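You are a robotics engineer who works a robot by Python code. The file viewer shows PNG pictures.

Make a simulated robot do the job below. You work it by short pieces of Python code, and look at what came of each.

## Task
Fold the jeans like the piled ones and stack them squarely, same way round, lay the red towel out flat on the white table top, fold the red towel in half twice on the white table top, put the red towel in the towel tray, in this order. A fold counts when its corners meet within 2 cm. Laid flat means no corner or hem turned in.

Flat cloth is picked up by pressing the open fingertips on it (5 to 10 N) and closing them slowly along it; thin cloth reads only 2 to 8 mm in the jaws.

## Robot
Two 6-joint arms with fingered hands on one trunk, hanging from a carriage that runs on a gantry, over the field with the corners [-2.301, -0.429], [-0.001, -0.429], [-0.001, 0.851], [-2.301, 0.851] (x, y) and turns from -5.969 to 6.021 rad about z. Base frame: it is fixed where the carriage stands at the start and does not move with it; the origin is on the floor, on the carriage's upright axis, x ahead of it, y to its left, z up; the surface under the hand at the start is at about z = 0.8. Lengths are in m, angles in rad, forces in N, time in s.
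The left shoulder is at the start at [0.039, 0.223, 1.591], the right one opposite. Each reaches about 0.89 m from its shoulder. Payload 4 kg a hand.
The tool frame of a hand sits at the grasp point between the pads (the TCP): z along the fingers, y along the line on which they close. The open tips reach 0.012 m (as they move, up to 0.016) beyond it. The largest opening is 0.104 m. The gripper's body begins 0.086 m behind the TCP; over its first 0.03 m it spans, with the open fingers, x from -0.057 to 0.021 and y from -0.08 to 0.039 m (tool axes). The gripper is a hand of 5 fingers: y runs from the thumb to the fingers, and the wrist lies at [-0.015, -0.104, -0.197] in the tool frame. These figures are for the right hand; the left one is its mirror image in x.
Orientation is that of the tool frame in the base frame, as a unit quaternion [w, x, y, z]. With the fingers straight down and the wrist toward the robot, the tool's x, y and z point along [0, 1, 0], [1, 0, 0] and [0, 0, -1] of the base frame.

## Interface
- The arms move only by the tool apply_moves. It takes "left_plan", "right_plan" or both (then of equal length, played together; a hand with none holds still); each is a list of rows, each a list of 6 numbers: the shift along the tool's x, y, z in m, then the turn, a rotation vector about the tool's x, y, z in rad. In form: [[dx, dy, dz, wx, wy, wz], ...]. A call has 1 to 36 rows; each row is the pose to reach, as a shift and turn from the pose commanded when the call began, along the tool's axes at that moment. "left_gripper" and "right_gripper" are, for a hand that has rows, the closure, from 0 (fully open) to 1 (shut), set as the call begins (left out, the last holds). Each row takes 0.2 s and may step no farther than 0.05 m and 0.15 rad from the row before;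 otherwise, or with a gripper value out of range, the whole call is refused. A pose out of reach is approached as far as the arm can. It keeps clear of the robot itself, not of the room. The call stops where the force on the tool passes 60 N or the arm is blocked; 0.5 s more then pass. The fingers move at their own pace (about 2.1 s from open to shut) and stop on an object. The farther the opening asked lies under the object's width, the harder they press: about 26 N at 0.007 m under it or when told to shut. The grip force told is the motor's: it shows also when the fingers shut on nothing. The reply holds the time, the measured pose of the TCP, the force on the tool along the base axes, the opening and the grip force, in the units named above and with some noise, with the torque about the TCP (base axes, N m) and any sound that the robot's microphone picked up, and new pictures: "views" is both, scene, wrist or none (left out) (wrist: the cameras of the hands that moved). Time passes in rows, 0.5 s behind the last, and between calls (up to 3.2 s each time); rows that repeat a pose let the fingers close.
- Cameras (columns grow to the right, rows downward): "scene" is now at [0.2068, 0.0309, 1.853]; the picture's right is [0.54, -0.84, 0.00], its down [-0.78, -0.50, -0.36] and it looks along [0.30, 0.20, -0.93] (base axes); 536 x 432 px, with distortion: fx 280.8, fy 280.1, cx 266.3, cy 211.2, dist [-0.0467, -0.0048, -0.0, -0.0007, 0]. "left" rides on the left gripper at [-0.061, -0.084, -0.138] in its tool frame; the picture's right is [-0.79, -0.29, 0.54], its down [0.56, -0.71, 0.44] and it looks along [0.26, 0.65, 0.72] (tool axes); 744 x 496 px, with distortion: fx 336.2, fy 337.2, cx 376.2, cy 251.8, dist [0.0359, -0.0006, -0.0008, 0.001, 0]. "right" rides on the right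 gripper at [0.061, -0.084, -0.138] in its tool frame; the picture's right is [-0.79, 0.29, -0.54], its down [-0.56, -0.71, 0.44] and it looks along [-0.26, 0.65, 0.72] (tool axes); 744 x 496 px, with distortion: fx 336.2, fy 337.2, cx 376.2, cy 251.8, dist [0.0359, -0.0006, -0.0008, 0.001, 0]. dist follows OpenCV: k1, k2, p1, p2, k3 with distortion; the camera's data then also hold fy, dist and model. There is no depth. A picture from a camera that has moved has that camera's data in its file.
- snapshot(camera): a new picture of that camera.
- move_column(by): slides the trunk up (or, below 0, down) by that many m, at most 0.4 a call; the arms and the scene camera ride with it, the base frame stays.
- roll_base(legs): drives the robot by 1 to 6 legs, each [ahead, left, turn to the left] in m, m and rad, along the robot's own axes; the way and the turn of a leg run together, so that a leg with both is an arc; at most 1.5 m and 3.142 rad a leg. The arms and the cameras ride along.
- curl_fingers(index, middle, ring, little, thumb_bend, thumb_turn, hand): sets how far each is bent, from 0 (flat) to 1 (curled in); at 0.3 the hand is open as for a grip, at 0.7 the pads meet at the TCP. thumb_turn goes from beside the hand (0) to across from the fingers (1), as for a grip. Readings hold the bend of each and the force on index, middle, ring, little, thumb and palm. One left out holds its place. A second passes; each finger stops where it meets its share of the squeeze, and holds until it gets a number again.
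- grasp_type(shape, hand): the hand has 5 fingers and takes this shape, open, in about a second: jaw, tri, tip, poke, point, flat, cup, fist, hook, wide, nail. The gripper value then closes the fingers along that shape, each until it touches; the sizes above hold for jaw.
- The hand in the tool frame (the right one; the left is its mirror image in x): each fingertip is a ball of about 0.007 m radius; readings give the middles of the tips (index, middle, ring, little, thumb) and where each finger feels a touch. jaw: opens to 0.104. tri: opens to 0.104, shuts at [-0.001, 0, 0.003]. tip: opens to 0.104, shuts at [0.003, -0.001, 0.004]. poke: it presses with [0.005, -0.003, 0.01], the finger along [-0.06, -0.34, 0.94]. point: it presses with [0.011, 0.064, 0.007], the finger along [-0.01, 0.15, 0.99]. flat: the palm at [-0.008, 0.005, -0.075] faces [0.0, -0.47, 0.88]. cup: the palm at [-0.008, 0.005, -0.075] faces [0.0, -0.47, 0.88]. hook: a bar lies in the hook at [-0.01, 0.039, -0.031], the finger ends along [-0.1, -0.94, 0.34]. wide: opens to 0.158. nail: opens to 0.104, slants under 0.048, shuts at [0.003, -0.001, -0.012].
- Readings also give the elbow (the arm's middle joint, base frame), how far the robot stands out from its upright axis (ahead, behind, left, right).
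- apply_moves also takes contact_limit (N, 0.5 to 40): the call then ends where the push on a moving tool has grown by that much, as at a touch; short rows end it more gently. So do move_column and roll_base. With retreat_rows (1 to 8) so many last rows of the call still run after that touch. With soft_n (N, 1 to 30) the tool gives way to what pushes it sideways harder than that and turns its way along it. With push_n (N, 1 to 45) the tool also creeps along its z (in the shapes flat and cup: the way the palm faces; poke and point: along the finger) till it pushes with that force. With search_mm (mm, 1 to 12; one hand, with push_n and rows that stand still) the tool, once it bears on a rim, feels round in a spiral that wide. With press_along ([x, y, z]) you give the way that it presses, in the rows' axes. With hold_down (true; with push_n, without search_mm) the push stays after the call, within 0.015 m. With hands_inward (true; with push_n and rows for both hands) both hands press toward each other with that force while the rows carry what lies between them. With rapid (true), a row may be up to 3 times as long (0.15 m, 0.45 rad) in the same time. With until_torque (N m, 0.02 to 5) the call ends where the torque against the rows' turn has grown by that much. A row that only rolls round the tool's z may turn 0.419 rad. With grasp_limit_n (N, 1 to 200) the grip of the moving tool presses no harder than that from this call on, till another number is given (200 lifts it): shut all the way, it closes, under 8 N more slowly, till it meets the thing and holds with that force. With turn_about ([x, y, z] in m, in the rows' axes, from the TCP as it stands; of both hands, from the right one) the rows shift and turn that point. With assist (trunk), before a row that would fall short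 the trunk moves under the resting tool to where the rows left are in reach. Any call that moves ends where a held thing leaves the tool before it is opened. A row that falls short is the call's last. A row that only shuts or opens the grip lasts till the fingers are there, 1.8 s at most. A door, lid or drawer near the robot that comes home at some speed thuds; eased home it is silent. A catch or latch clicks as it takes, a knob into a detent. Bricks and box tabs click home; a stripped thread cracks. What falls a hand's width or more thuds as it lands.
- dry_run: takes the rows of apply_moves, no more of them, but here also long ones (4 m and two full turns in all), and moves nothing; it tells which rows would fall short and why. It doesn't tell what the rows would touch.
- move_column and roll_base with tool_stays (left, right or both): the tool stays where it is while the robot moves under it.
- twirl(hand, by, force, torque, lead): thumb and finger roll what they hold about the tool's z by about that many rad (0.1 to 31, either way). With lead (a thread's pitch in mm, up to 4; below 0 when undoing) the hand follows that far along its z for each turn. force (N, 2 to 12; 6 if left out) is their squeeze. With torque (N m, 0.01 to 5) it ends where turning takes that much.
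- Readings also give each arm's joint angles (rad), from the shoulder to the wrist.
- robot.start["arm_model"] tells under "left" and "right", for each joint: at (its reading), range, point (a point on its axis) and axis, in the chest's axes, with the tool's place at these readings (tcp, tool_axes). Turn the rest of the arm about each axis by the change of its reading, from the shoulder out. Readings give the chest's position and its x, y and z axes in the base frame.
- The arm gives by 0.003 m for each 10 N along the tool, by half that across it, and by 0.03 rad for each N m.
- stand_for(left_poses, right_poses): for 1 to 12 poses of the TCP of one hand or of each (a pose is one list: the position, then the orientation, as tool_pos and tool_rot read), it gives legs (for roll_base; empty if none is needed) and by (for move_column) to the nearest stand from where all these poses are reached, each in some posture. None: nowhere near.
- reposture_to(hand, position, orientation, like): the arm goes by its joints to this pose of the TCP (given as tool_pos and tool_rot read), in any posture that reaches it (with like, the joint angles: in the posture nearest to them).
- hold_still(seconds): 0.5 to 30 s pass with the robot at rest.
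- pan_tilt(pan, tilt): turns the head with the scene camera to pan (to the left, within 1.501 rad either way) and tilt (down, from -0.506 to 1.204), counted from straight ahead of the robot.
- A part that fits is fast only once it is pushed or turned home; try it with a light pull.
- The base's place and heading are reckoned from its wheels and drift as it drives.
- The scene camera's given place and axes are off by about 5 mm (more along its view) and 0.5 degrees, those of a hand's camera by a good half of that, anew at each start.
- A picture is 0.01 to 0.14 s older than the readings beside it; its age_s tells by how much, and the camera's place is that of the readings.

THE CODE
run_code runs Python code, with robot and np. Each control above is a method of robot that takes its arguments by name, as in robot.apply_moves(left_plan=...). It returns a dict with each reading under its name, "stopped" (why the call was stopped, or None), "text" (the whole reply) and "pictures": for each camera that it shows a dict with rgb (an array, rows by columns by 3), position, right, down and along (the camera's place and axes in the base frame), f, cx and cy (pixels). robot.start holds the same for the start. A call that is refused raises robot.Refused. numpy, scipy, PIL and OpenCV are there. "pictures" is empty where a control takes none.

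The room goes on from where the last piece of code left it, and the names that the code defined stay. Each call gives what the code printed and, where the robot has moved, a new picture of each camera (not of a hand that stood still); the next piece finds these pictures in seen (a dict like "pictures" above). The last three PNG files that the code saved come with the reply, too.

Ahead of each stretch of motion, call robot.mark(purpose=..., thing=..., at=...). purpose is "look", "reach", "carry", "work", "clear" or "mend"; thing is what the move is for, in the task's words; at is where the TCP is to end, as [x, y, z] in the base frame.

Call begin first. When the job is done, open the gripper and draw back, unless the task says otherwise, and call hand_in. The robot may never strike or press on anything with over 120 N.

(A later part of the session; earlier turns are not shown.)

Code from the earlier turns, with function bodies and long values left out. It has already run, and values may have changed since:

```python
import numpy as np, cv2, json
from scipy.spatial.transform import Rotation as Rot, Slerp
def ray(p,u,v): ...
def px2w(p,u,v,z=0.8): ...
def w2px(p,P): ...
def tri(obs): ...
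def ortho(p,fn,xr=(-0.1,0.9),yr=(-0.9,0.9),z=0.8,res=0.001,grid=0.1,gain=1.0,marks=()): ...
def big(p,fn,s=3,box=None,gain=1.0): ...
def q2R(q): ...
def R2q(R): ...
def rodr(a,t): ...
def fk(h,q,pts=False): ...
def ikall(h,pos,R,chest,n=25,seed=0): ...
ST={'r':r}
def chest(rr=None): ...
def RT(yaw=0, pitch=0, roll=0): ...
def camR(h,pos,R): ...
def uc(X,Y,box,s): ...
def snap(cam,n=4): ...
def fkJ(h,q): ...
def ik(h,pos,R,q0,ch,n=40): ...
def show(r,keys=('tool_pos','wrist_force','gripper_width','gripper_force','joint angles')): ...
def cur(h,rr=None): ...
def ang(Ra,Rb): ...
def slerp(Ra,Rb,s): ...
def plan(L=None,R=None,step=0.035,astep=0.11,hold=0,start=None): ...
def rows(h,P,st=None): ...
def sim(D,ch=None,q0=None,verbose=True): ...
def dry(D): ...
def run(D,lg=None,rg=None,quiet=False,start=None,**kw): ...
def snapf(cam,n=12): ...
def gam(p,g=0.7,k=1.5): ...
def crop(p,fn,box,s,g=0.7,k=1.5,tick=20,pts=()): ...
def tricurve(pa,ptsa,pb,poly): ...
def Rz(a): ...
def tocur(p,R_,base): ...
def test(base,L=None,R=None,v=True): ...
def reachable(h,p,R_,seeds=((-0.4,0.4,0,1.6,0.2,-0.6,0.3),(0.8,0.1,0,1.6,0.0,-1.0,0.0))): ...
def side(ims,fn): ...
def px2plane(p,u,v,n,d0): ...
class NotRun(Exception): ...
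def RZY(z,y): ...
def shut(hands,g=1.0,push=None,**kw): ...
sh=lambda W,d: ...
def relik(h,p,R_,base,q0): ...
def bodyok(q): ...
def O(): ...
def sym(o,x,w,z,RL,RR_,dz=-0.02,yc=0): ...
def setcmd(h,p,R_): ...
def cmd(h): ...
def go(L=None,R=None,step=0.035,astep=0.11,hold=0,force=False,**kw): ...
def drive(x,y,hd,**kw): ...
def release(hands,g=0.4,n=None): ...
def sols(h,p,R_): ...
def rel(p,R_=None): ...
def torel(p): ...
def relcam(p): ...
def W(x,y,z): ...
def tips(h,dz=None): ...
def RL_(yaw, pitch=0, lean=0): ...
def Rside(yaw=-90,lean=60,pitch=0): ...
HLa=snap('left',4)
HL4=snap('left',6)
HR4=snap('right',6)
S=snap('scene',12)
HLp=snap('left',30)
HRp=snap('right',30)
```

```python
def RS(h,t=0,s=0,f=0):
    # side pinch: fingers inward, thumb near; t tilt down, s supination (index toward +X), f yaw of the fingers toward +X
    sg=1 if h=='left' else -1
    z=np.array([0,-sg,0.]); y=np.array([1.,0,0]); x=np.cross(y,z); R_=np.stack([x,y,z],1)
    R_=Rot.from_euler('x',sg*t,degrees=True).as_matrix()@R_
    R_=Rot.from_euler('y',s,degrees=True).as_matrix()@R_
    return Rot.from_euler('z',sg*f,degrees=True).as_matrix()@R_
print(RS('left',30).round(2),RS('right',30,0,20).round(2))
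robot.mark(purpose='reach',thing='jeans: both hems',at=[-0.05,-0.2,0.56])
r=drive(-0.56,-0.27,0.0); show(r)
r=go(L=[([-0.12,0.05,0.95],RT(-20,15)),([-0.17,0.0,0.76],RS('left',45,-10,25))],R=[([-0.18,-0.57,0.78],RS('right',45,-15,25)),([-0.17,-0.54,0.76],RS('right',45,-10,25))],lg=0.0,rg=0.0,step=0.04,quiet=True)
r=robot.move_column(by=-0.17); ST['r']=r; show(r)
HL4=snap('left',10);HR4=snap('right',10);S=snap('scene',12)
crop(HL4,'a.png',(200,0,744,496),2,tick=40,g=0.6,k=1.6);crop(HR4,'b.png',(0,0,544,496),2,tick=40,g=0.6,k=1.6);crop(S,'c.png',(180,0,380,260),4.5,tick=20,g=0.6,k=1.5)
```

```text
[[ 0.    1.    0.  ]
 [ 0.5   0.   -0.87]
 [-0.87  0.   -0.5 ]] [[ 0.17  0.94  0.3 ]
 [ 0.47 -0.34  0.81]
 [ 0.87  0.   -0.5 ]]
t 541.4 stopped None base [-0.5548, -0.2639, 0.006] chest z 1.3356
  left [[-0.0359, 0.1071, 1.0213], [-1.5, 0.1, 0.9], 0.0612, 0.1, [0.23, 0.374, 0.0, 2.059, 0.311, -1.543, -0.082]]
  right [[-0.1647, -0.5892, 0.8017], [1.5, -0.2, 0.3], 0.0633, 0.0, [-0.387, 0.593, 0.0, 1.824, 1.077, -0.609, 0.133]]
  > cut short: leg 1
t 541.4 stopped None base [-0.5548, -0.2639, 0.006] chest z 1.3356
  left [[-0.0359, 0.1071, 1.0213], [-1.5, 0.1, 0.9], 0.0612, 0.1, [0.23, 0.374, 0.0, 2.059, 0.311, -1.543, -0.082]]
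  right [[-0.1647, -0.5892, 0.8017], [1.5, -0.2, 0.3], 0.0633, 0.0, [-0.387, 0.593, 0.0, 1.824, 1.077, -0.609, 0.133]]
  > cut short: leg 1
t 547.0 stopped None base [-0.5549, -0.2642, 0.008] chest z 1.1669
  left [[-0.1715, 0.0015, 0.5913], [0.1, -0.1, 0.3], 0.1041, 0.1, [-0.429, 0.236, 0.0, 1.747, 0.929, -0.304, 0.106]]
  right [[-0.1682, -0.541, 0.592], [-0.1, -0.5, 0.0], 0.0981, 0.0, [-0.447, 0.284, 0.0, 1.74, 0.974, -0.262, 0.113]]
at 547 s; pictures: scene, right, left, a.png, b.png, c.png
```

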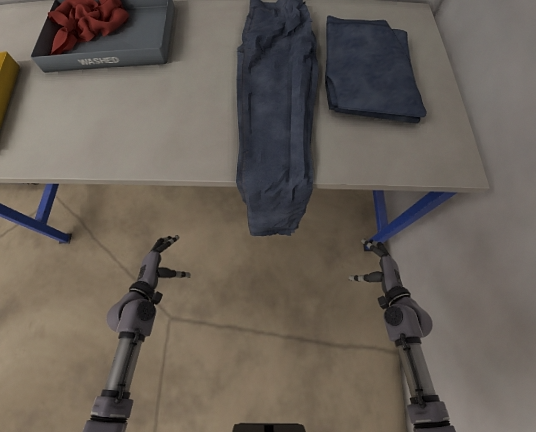

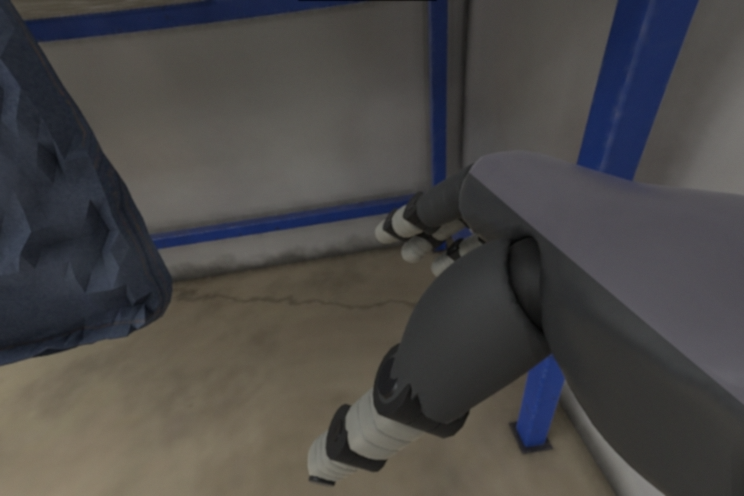

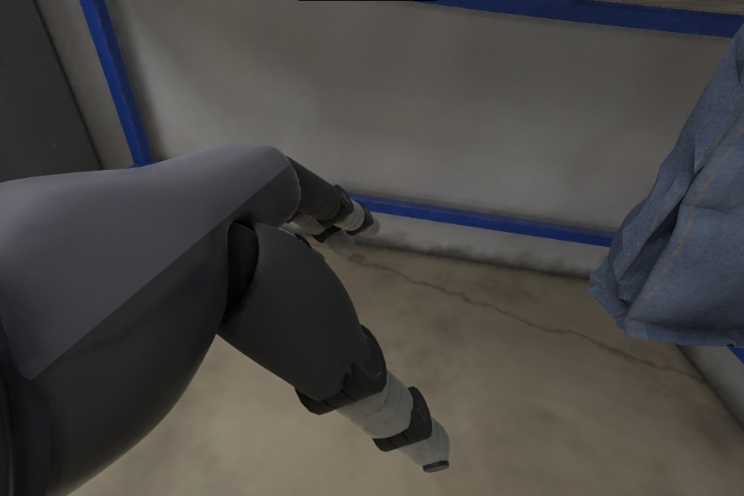

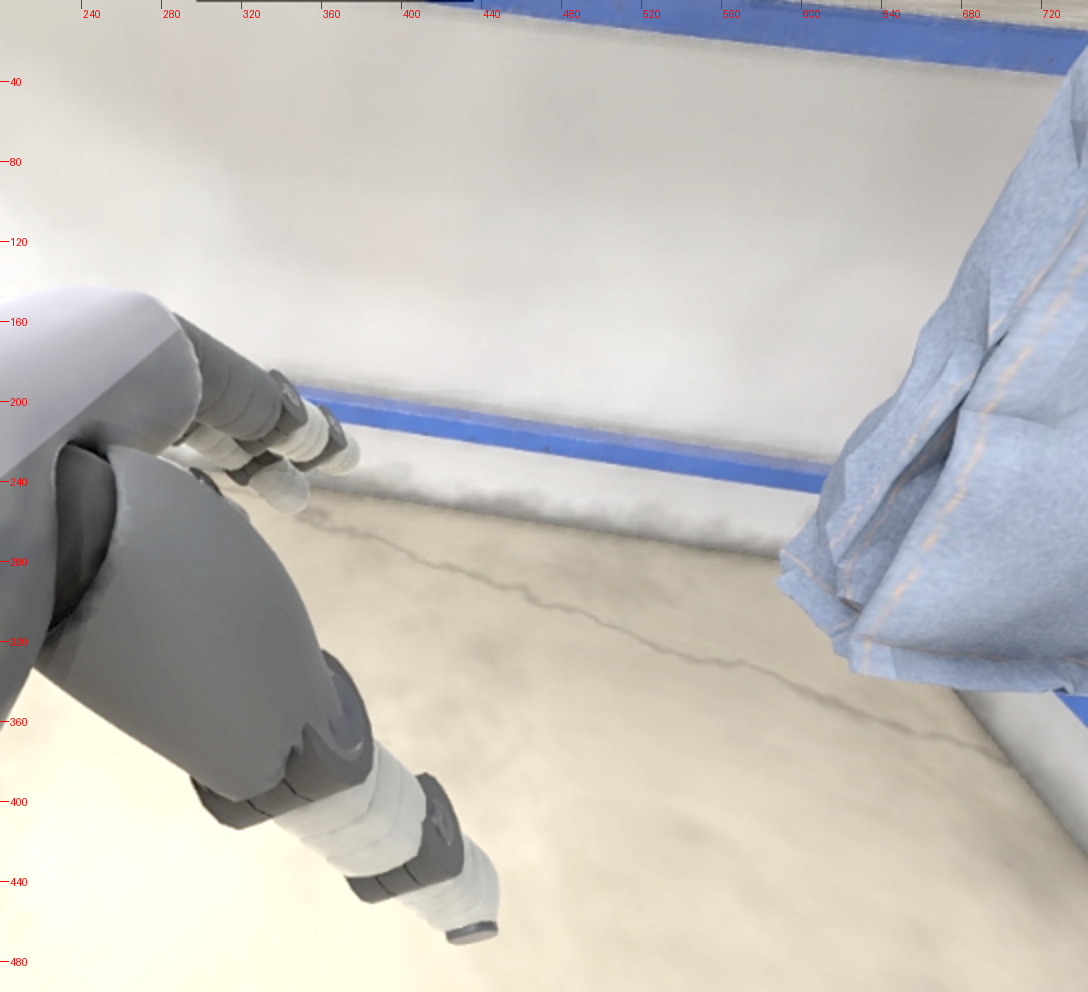

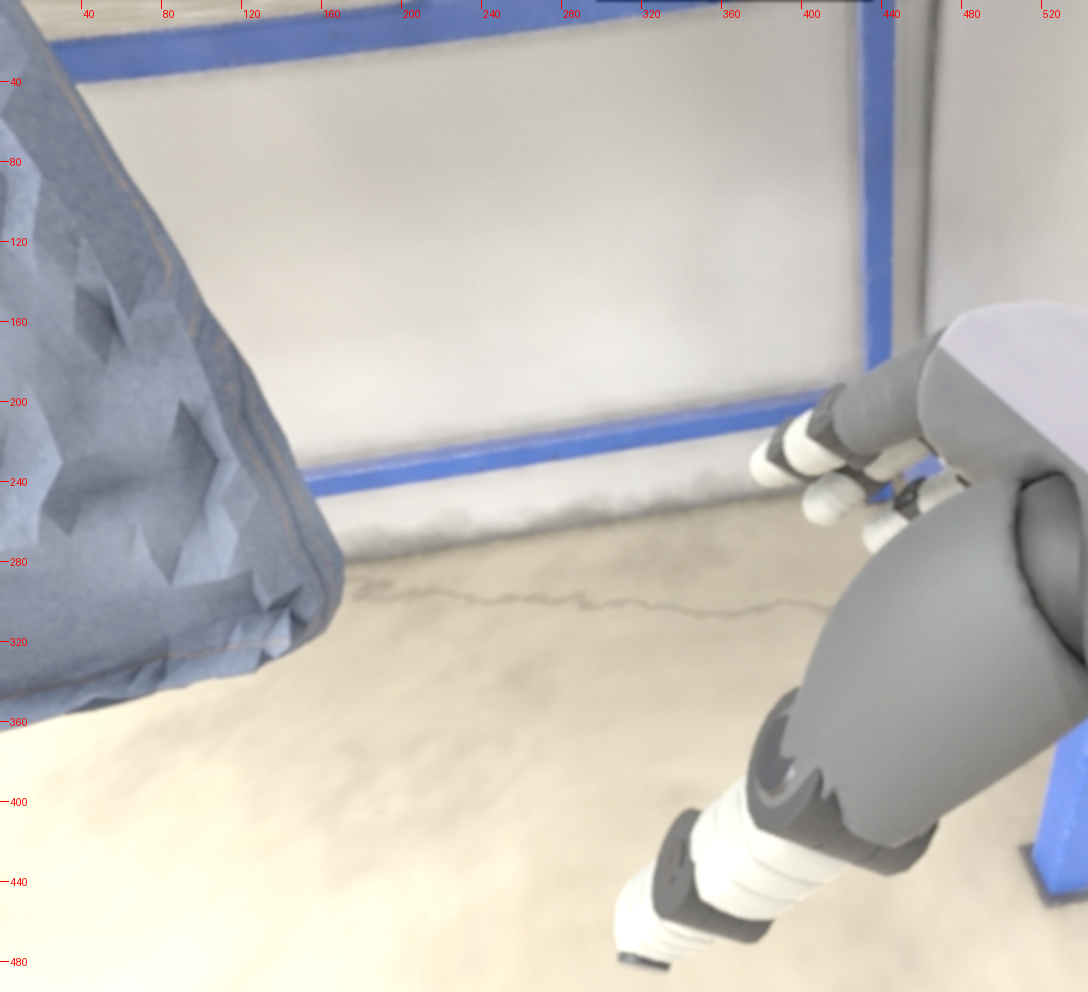

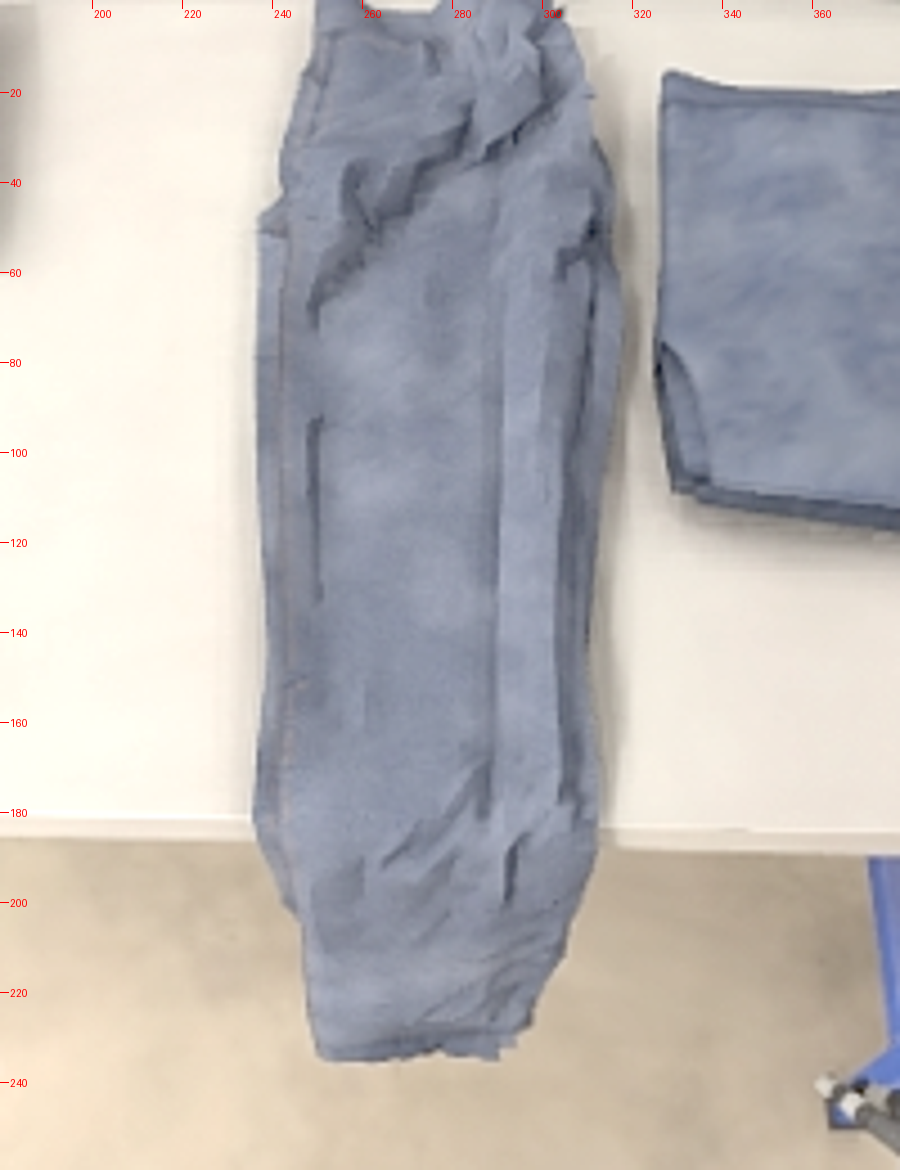

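```python
for o in [[(HL4,626,335),(S,250,234)],[(HR4,160,314),(S,297,228)],[(HR4,171,285),(S,298,226)]]:
    X,e=tri(o); print([x[1:] for x in o],X.round(3),np.round(e,4))
HLo,HRo=HL4,HR4
r=go(L=[([-0.10,-0.08,0.575],RS('left',25,-12,12))],R=[([-0.09,-0.47,0.575],RS('right',25,-12,8))],step=0.035,force=False)
HL4=snap('left',10);HR4=snap('right',10)
crop(HL4,'a.png',(300,0,744,496),2.2,tick=20,g=0.6,k=1.6);crop(HR4,'b.png',(0,0,444,496),2.2,tick=20,g=0.6,k=1.8)
```

```text
[(626, 335), (250, 234)] [-0.068 -0.206  0.516] [0.002 0.002]
[(160, 314), (297, 228)] [-0.051 -0.359  0.526] [0.006 0.006]
[(171, 285), (298, 226)] [-0.042 -0.366  0.542] [0.003 0.003]
t 549.1 stopped None base [-0.5549, -0.2642, 0.008] chest z 1.1669
  left [[-0.1018, -0.081, 0.5729], [0.2, -0.9, 0.5], 0.1041, 0.1, [-0.028, 0.257, 0.0, 1.159, 2.0, -0.735, -0.831]]
  right [[-0.092, -0.4716, 0.573], [0.2, 0.3, -0.5], 0.0981, 0.1, [0.049, 0.321, 0.0, 1.021, 2.063, -0.853, -0.878]]
  > left joints allow a turn about the tool's z of: [0.524, -0.175]
  > right joints allow a turn about the tool's z of: [2.793, -0.349]
at 549 s; pictures: scene, right, left, a.png, b.png
```

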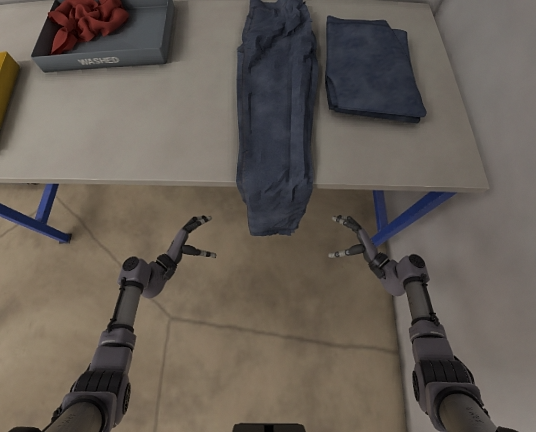

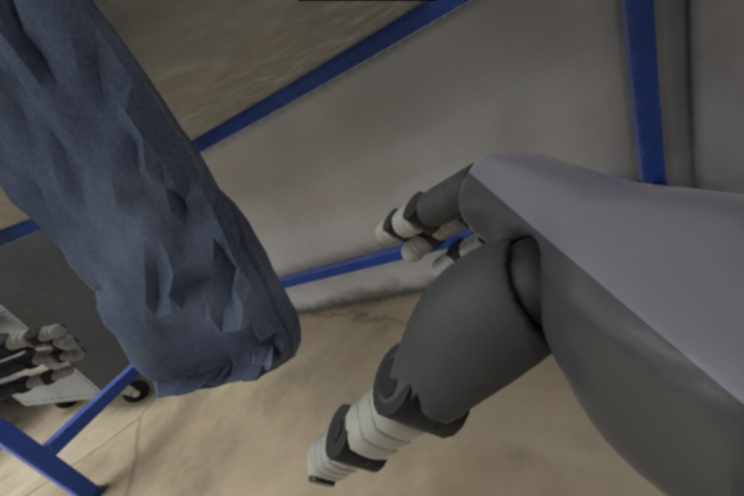

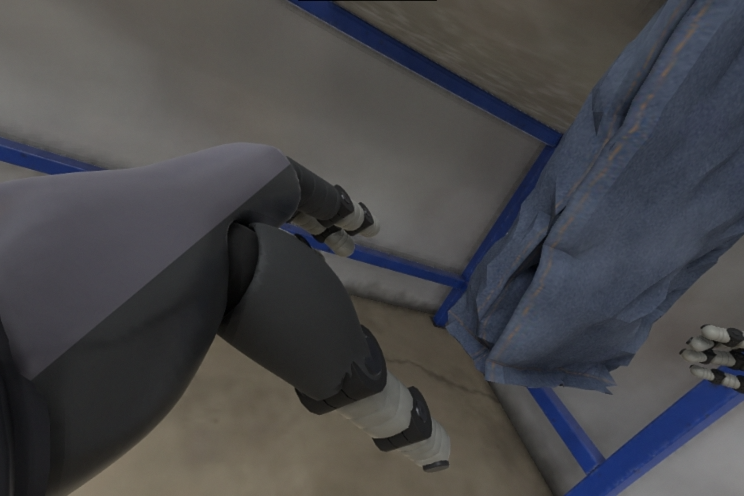

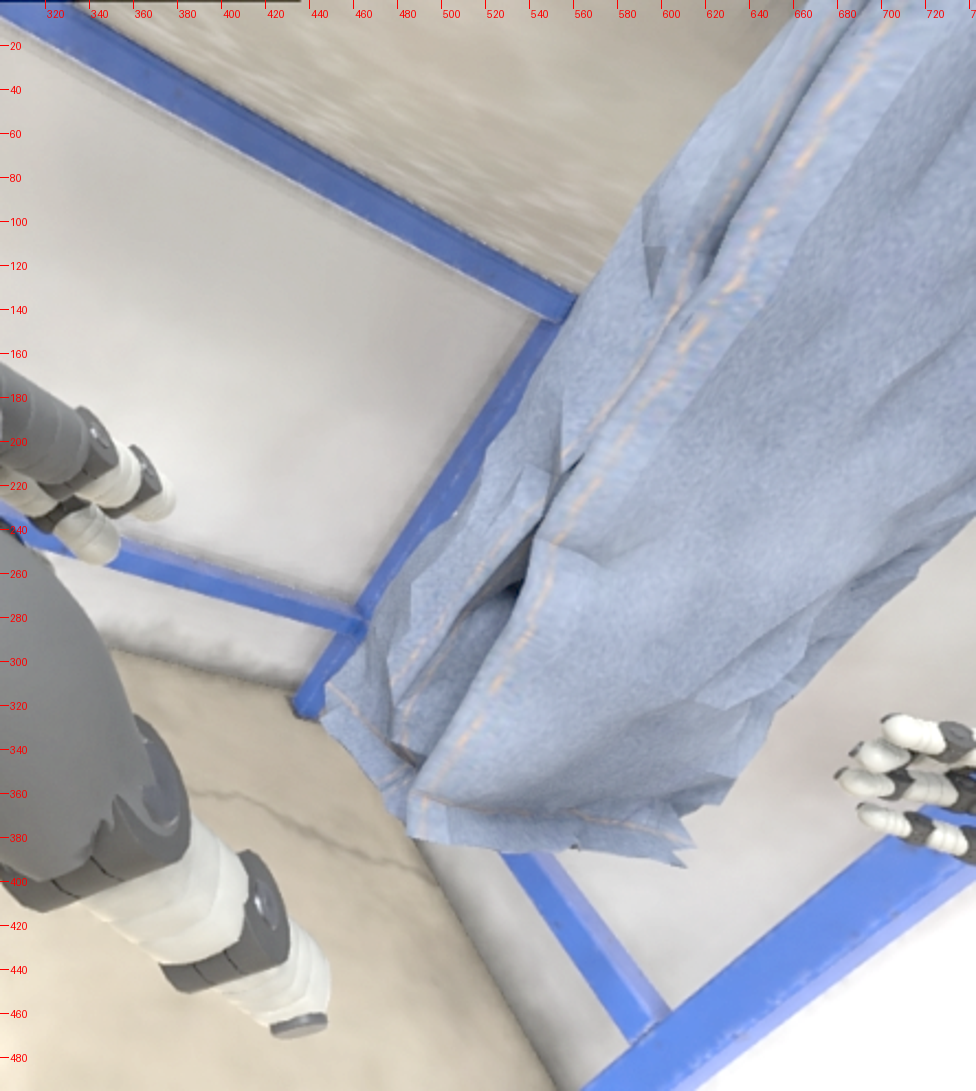

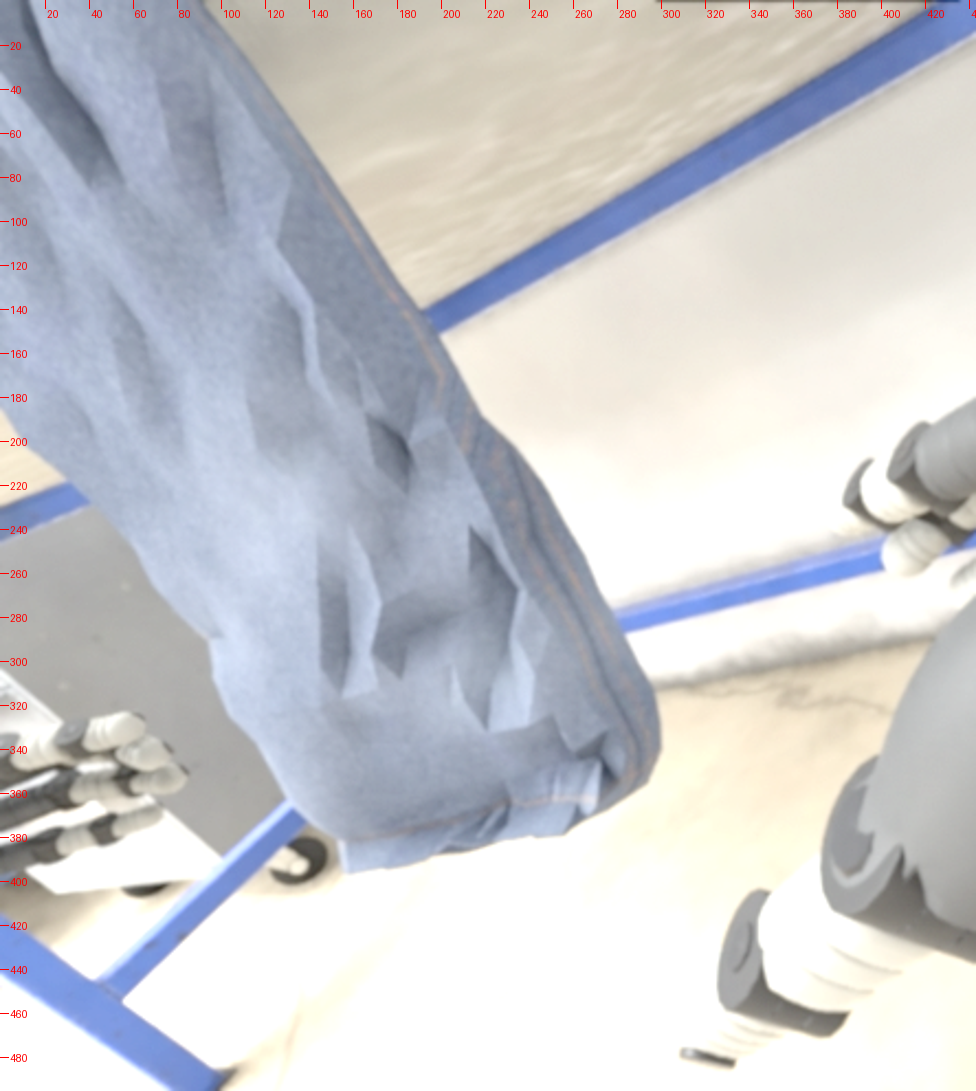

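```python
for o in [[(HLo,626,335),(HL4,487,380)],[(HLo,590,275),(HL4,447,310)],[(HLo,588,292),(HL4,445,325)],[(HLo,616,324),(HL4,474,360)],[(HLo,680,206),(HL4,543,245)],[(HLo,620,228),(HL4,487,264)],[(HLo,693,168),(HL4,553,215)],[(HRo,171,285),(HR4,299,325)],[(HRo,161,314),(HR4,290,357)],[(HRo,146,319),(HR4,270,368)],[(HRo,90,200),(HR4,213,238)],[(HRo,127,285),(HR4,250,325)],[(HRo,84,140),(HR4,200,175)],[(HL4,487,380),(HR4,156,396)],[(HL4,612,394),(HR4,256,378)],[(HL4,612,394),(S,290,235)]]:
    X,e=tri(o); print([x[1:] for x in o],X.round(3),np.round(e,4))
```

```text
[(626, 335), (487, 380)] [-0.079 -0.199  0.523] [0.001 0.001]
[(590, 275), (447, 310)] [ 0.026 -0.22   0.507] [0. 0.]
[(588, 292), (445, 325)] [ 0.012 -0.218  0.496] [0.001 0.001]
[(616, 324), (474, 360)] [-0.047 -0.213  0.509] [0.002 0.002]
[(680, 206), (543, 245)] [-0.047 -0.197  0.625] [0. 0.]
[(620, 228), (487, 264)] [-0.024 -0.186  0.59 ] [0.001 0.001]
[(693, 168), (553, 215)] [-0.029 -0.204  0.645] [0.002 0.002]
[(171, 285), (299, 325)] [-0.023 -0.355  0.53 ] [0.001 0.001]
[(161, 314), (290, 357)] [-0.043 -0.347  0.514] [0.001 0.001]
[(146, 319), (270, 368)] [-0.068 -0.354  0.531] [0.002 0.002]
[(90, 200), (213, 238)] [-0.039 -0.349  0.629] [0.001 0.001]
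[(127, 285), (250, 325)] [-0.056 -0.348  0.561] [0. 0.]
[(84, 140), (200, 175)] [-0.032 -0.366  0.668] [0.002 0.002]
[(487, 380), (156, 396)] [-0.074 -0.206  0.517] [0.001 0.001]
[(612, 394), (256, 378)] [-0.075 -0.342  0.527] [0.001 0.001]
[(612, 394), (290, 235)] [-0.073 -0.339  0.529] [0.002 0.002]
at 549 s; pictures: none, as the robot has not moved
```

```python
RLg=RS('left',20,-5,5)
robot.mark(purpose='reach',thing='jeans: both inner hem corners',at=[-0.054,-0.235,0.55])
r=go(L=[([-0.062,-0.15,0.562],RLg),([-0.054,-0.185,0.556],RLg),([-0.054,-0.236,0.549],RLg)],R=[([-0.07,-0.465,0.57],RS('right',22,-8,3)),([-0.05,-0.455,0.565],RS('right',20,-5,0)),([-0.03,-0.44,0.562],RS('right',20,-3,-5))],lg=0.34,step=[0.025,0.015,0.015],quiet=True)
HLa=snap('left',4)
r=shut(['left']); r=robot.hold_still(seconds=0.5); ST['r']=r; show(r)
HL4=snap('left',8);HR4=snap('right',10);S=snap('scene',8)
side([crop(HLa,None,(280,100,640,496),2,tick=20,g=0.6,k=1.6),crop(HL4,None,(280,100,640,496),2,tick=20,g=0.6,k=1.6)],'a.png')
crop(HR4,'b.png',(0,0,444,496),2.2,tick=20,g=0.6,k=1.8);crop(S,'c.png',(200,160,350,280),7,tick=10,g=0.6,k=1.6)
```

```text
sim left n 10 maxdq 0.12 end [ 0.37  0.    0.    0.52  1.92 -0.85 -1.01] min|q5| 0.78 bad []
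 sim right n 10 maxdq 0.18 end [ 0.37  0.25  0.    0.68  1.83 -1.11 -0.7 ] min|q5| 0.90 bad [(4, 0.002), (5, 0.008), (6, 0.019), (7, 0.024), (8, 0.03), (9, 0.035)]
Traceback (most recent call last):
  File "code137", line 4, in <module>
    r=go(L=[([-0.062,-0.15,0.562],RLg),([-0.054,-0.185,0.556],RLg),([-0.054,-0.236,0.549],RLg)],R=[([-0.07,-0.465,0.57],RS('right',22,-8,3)),([-0.05,-0.455,0.565],RS('right',20,-5,0)),([-0.03,-0.44,0.562],RS('right',20,-3,-5))],lg=0.34,step=[0.025,0.015,0.015],quiet=True)
  File "code79", line 15, in go
    sim(D); raise NotRun(d.split('\n')[0][:500])
            ^^^^^^^^^^^^^^^^^^^^^^^^^^^^^^^^^^^^
NotRun: right hand would fall short: row 6, 7, 8, 9, 10 (row 6: the arm is stretched; short by 0.008 m and 0.035 rad; the last pose is in reach with the trunk moved by -0.1 m; with assist the robot looks for a place from which the rows are in reach)
at 549 s; pictures: scene
```

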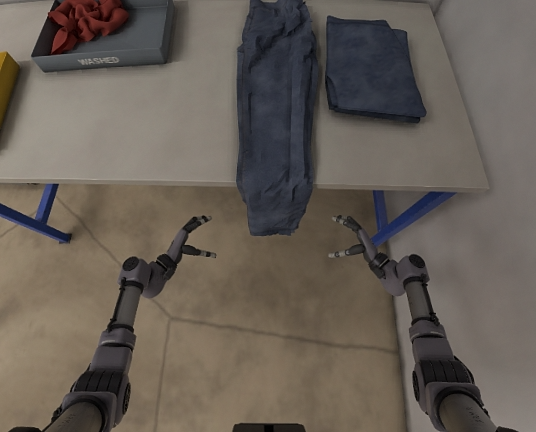

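```python
r=drive(-0.495,-0.268,0.0)
r=go(L=[([-0.054,-0.18,0.556],RLg),([-0.054,-0.236,0.549],RLg)],R=[([-0.025,-0.46,0.567],RS('right',20,-5,0)),([-0.02,-0.45,0.562],RS('right',20,-3,-5))],lg=0.34,step=[0.025,0.015],quiet=True)
HLa=snap('left',4)
r=shut(['left']); r=robot.hold_still(seconds=0.5); ST['r']=r; show(r)
HL4=snap('left',8);HR4=snap('right',10);S=snap('scene',8)
side([crop(HLa,None,(280,100,640,496),2,tick=20,g=0.6,k=1.6),crop(HL4,None,(280,100,640,496),2,tick=20,g=0.6,k=1.6)],'a.png')
crop(HR4,'b.png',(0,0,444,496),2.2,tick=20,g=0.6,k=1.8);crop(S,'c.png',(200,180,350,300),7,tick=10,g=0.6,k=1.6)
```

```text
sim left n 8 maxdq 0.05 end [ 0.06  0.    0.    0.99  1.78 -0.79 -0.79] min|q5| 0.77 bad []
 sim right n 8 maxdq 0.14 end [ 0.45  0.27  0.    0.4   1.87 -1.2  -0.91] min|q5| 0.91 bad [(6, 0.005), (7, 0.013)]
Traceback (most recent call last):
  File "code138", line 3, in <module>
    r=go(L=[([-0.054,-0.18,0.556],RLg),([-0.054,-0.236,0.549],RLg)],R=[([-0.025,-0.46,0.567],RS('right',20,-5,0)),([-0.02,-0.45,0.562],RS('right',20,-3,-5))],lg=0.34,step=[0.025,0.015],quiet=True)
  File "code79", line 15, in go
    sim(D); raise NotRun(d.split('\n')[0][:500])
            ^^^^^^^^^^^^^^^^^^^^^^^^^^^^^^^^^^^^
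NotRun: right hand would fall short: row 8 (row 8: the arm is stretched; short by 0.004 m and 0.017 rad; the last pose is in reach with the trunk moved by -0.1 m; with assist the robot looks for a place from which the rows are in reach)
at 551 s; pictures: scene, right, left
```

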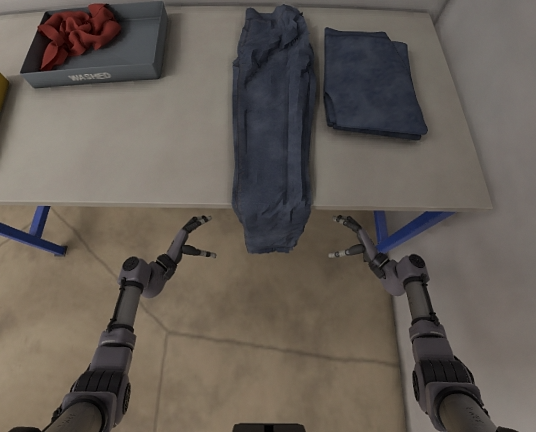

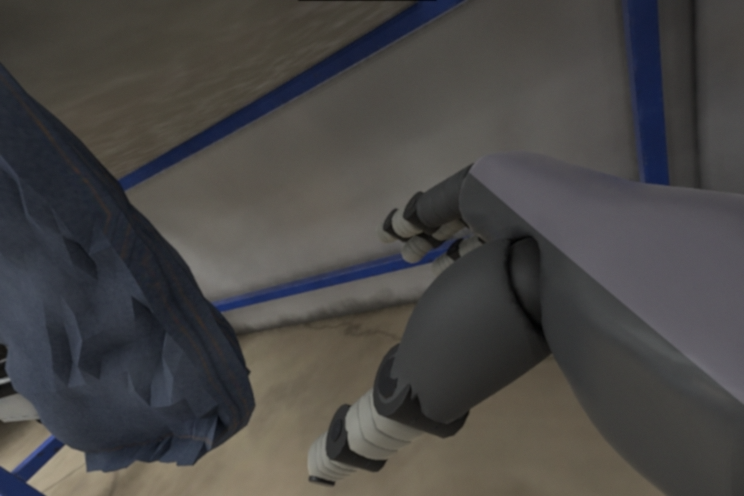

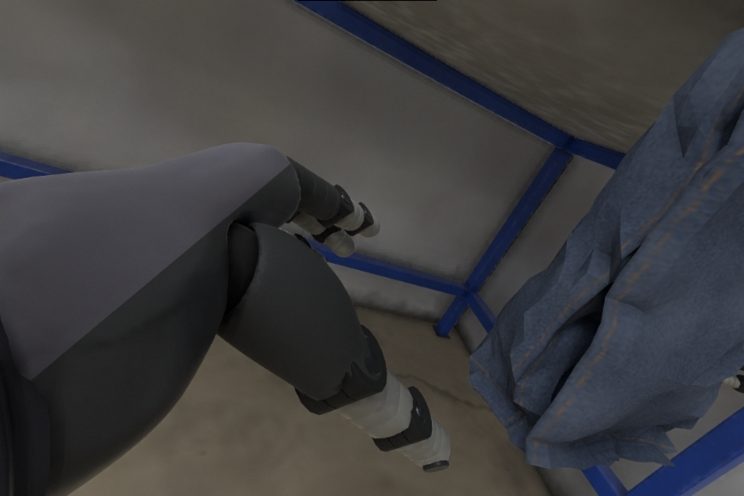

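```python
r=go(L=[([-0.054,-0.18,0.556],RLg),([-0.054,-0.236,0.549],RLg)],lg=0.34,step=[0.025,0.015],quiet=True)
HLa=snap('left',4)
r=shut(['left']); r=robot.hold_still(seconds=0.5); ST['r']=r; show(r)
HL4=snap('left',8);HR4=snap('right',10);S=snap('scene',8)
side([crop(HLa,None,(280,100,640,496),2,tick=20,g=0.6,k=1.6),crop(HL4,None,(280,100,640,496),2,tick=20,g=0.6,k=1.6)],'a.png')
crop(HR4,'b.png',(0,0,444,496),2.2,tick=20,g=0.6,k=1.8);crop(S,'c.png',(200,180,350,300),7,tick=10,g=0.6,k=1.6)
```

```text
t 557.2 stopped None base [-0.4939, -0.2668, 0.004] chest z 1.1664
  left [[-0.0561, -0.2365, 0.5468], [0.2, -0.9, 0.5], 0.0002, 25.7, [0.051, -0.002, 0.0, 1.014, 1.752, -0.784, -0.77]]
  right [[-0.0344, -0.4776, 0.5751], [-0.4, 0.1, -0.2], 0.0981, 0.0, [0.051, 0.321, 0.0, 1.021, 2.063, -0.853, -0.88]]
at 557 s; pictures: scene, left, a.png, b.png, c.png
```

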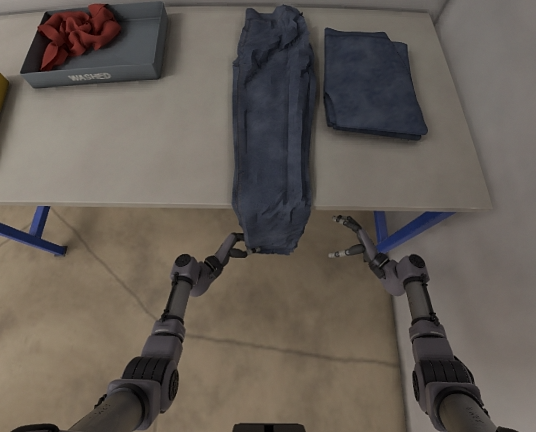

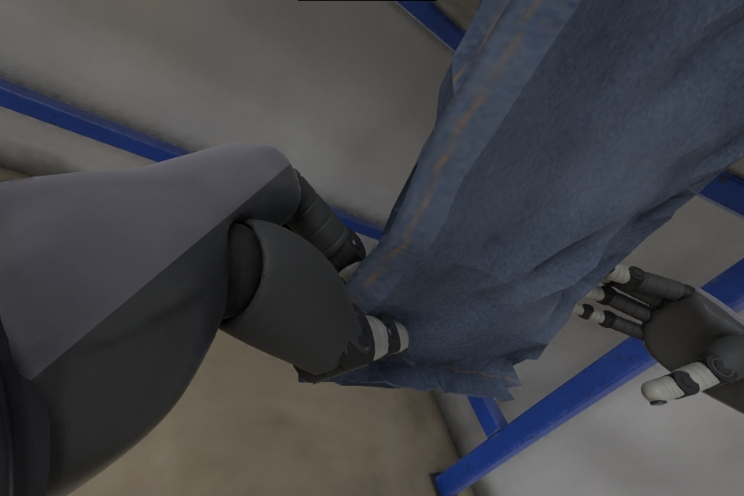

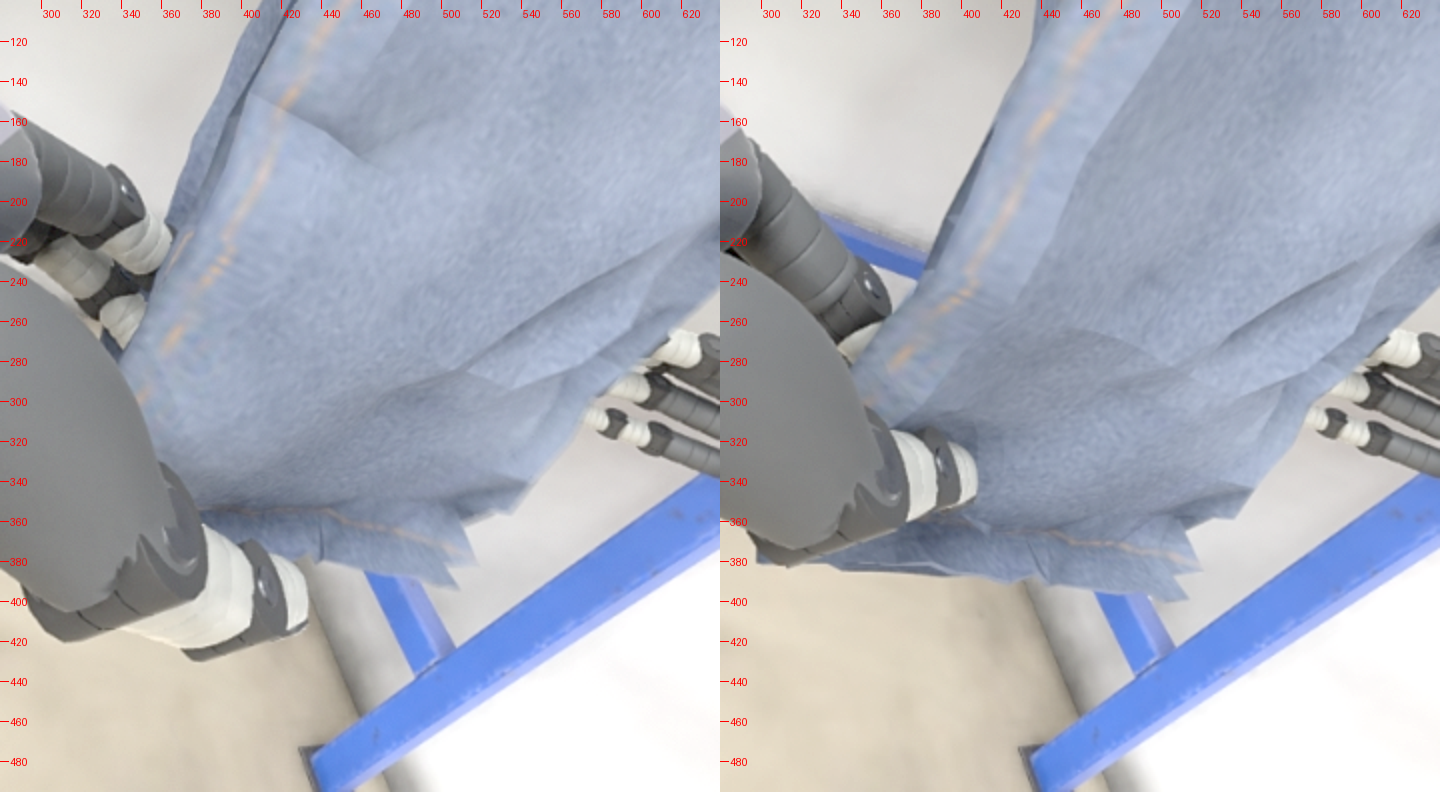

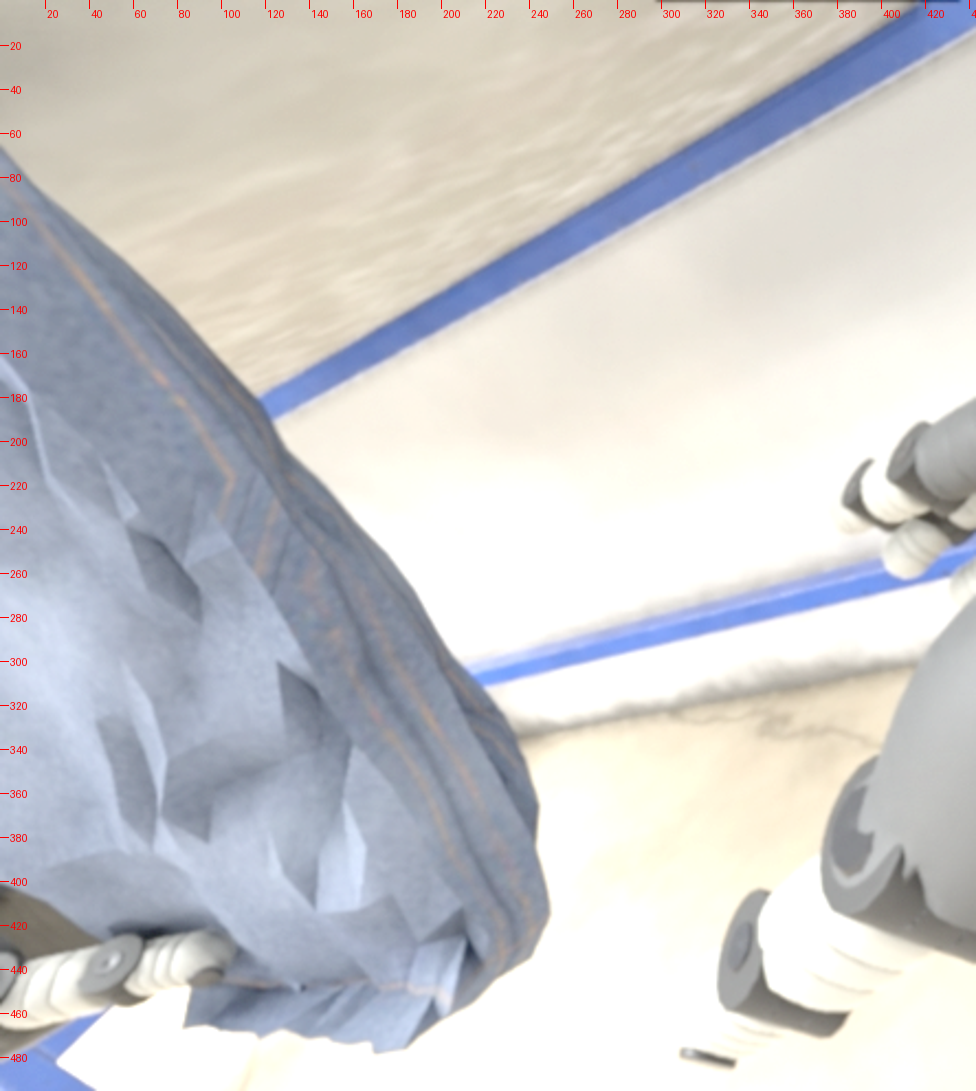

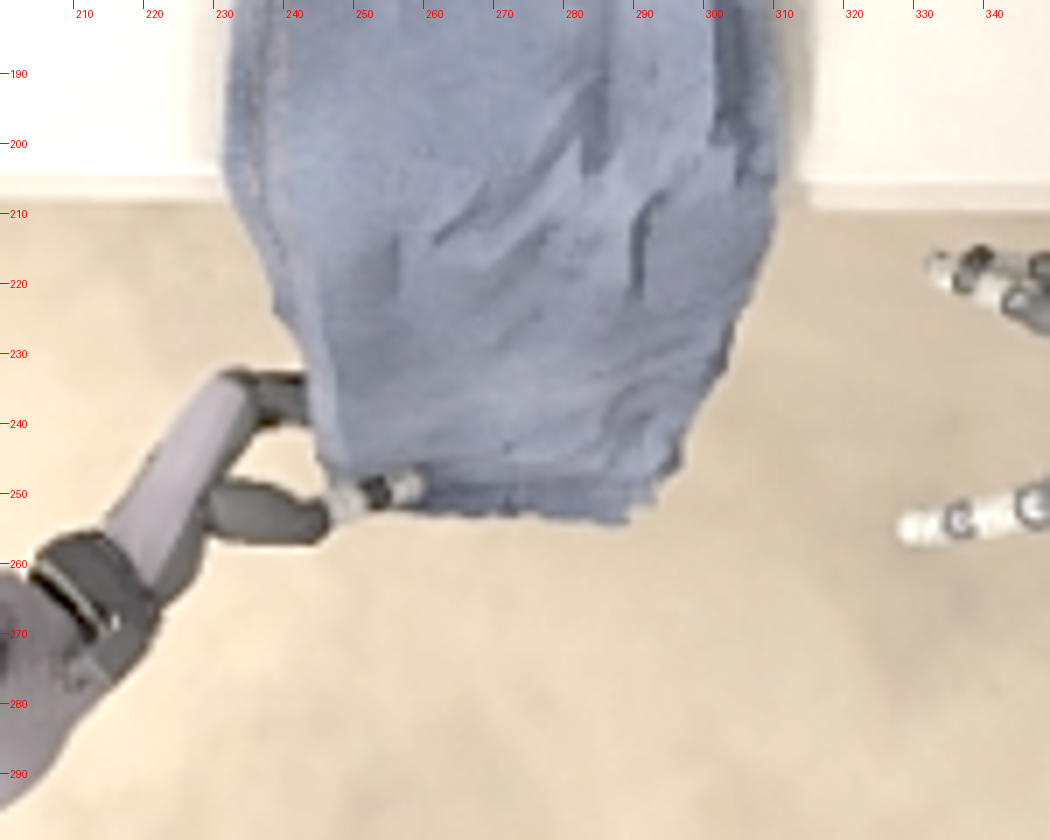

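```python
robot.mark(purpose='reach',thing='jeans: both outer hem corners',at=[-0.08,-0.32,0.555])
r=go(L=[([-0.12,-0.236,0.56],RS('left',20,3,5))],R=[([-0.04,-0.43,0.56],RS('right',18,-3,-2))],step=0.015)
r=robot.hold_still(seconds=0.6); ST['r']=r
HRo=HR4
HL4=snap('left',8);HR4=snap('right',12);S=snap('scene',8)
crop(HL4,'a.png',(280,100,744,496),2.2,tick=20,g=0.6,k=1.6)
crop(HR4,'b.png',(0,60,444,496),2.4,tick=20,g=0.6,k=1.9);crop(S,'c.png',(200,180,350,300),7,tick=10,g=0.6,k=1.6)
```

```text
t 558.9 stopped None base [-0.4939, -0.2668, 0.004] chest z 1.1664
  left [[-0.122, -0.2354, 0.5594], [-0.1, -0.1, 1.4], 0.0002, 25.8, [-0.194, -0.035, 0.0, 1.374, 1.475, -0.766, -0.407]]
  right [[-0.0415, -0.4329, 0.5602], [0.2, 0.0, 0.7], 0.0981, 0.0, [0.257, 0.25, 0.0, 0.688, 1.909, -1.107, -0.803]]
  > left joints allow a turn about the tool's z of: [0.698, -0.524]
  > right joints allow a turn about the tool's z of: [2.269, 0.0]
at 560 s; pictures: scene, right, left, a.png, b.png, c.png
```

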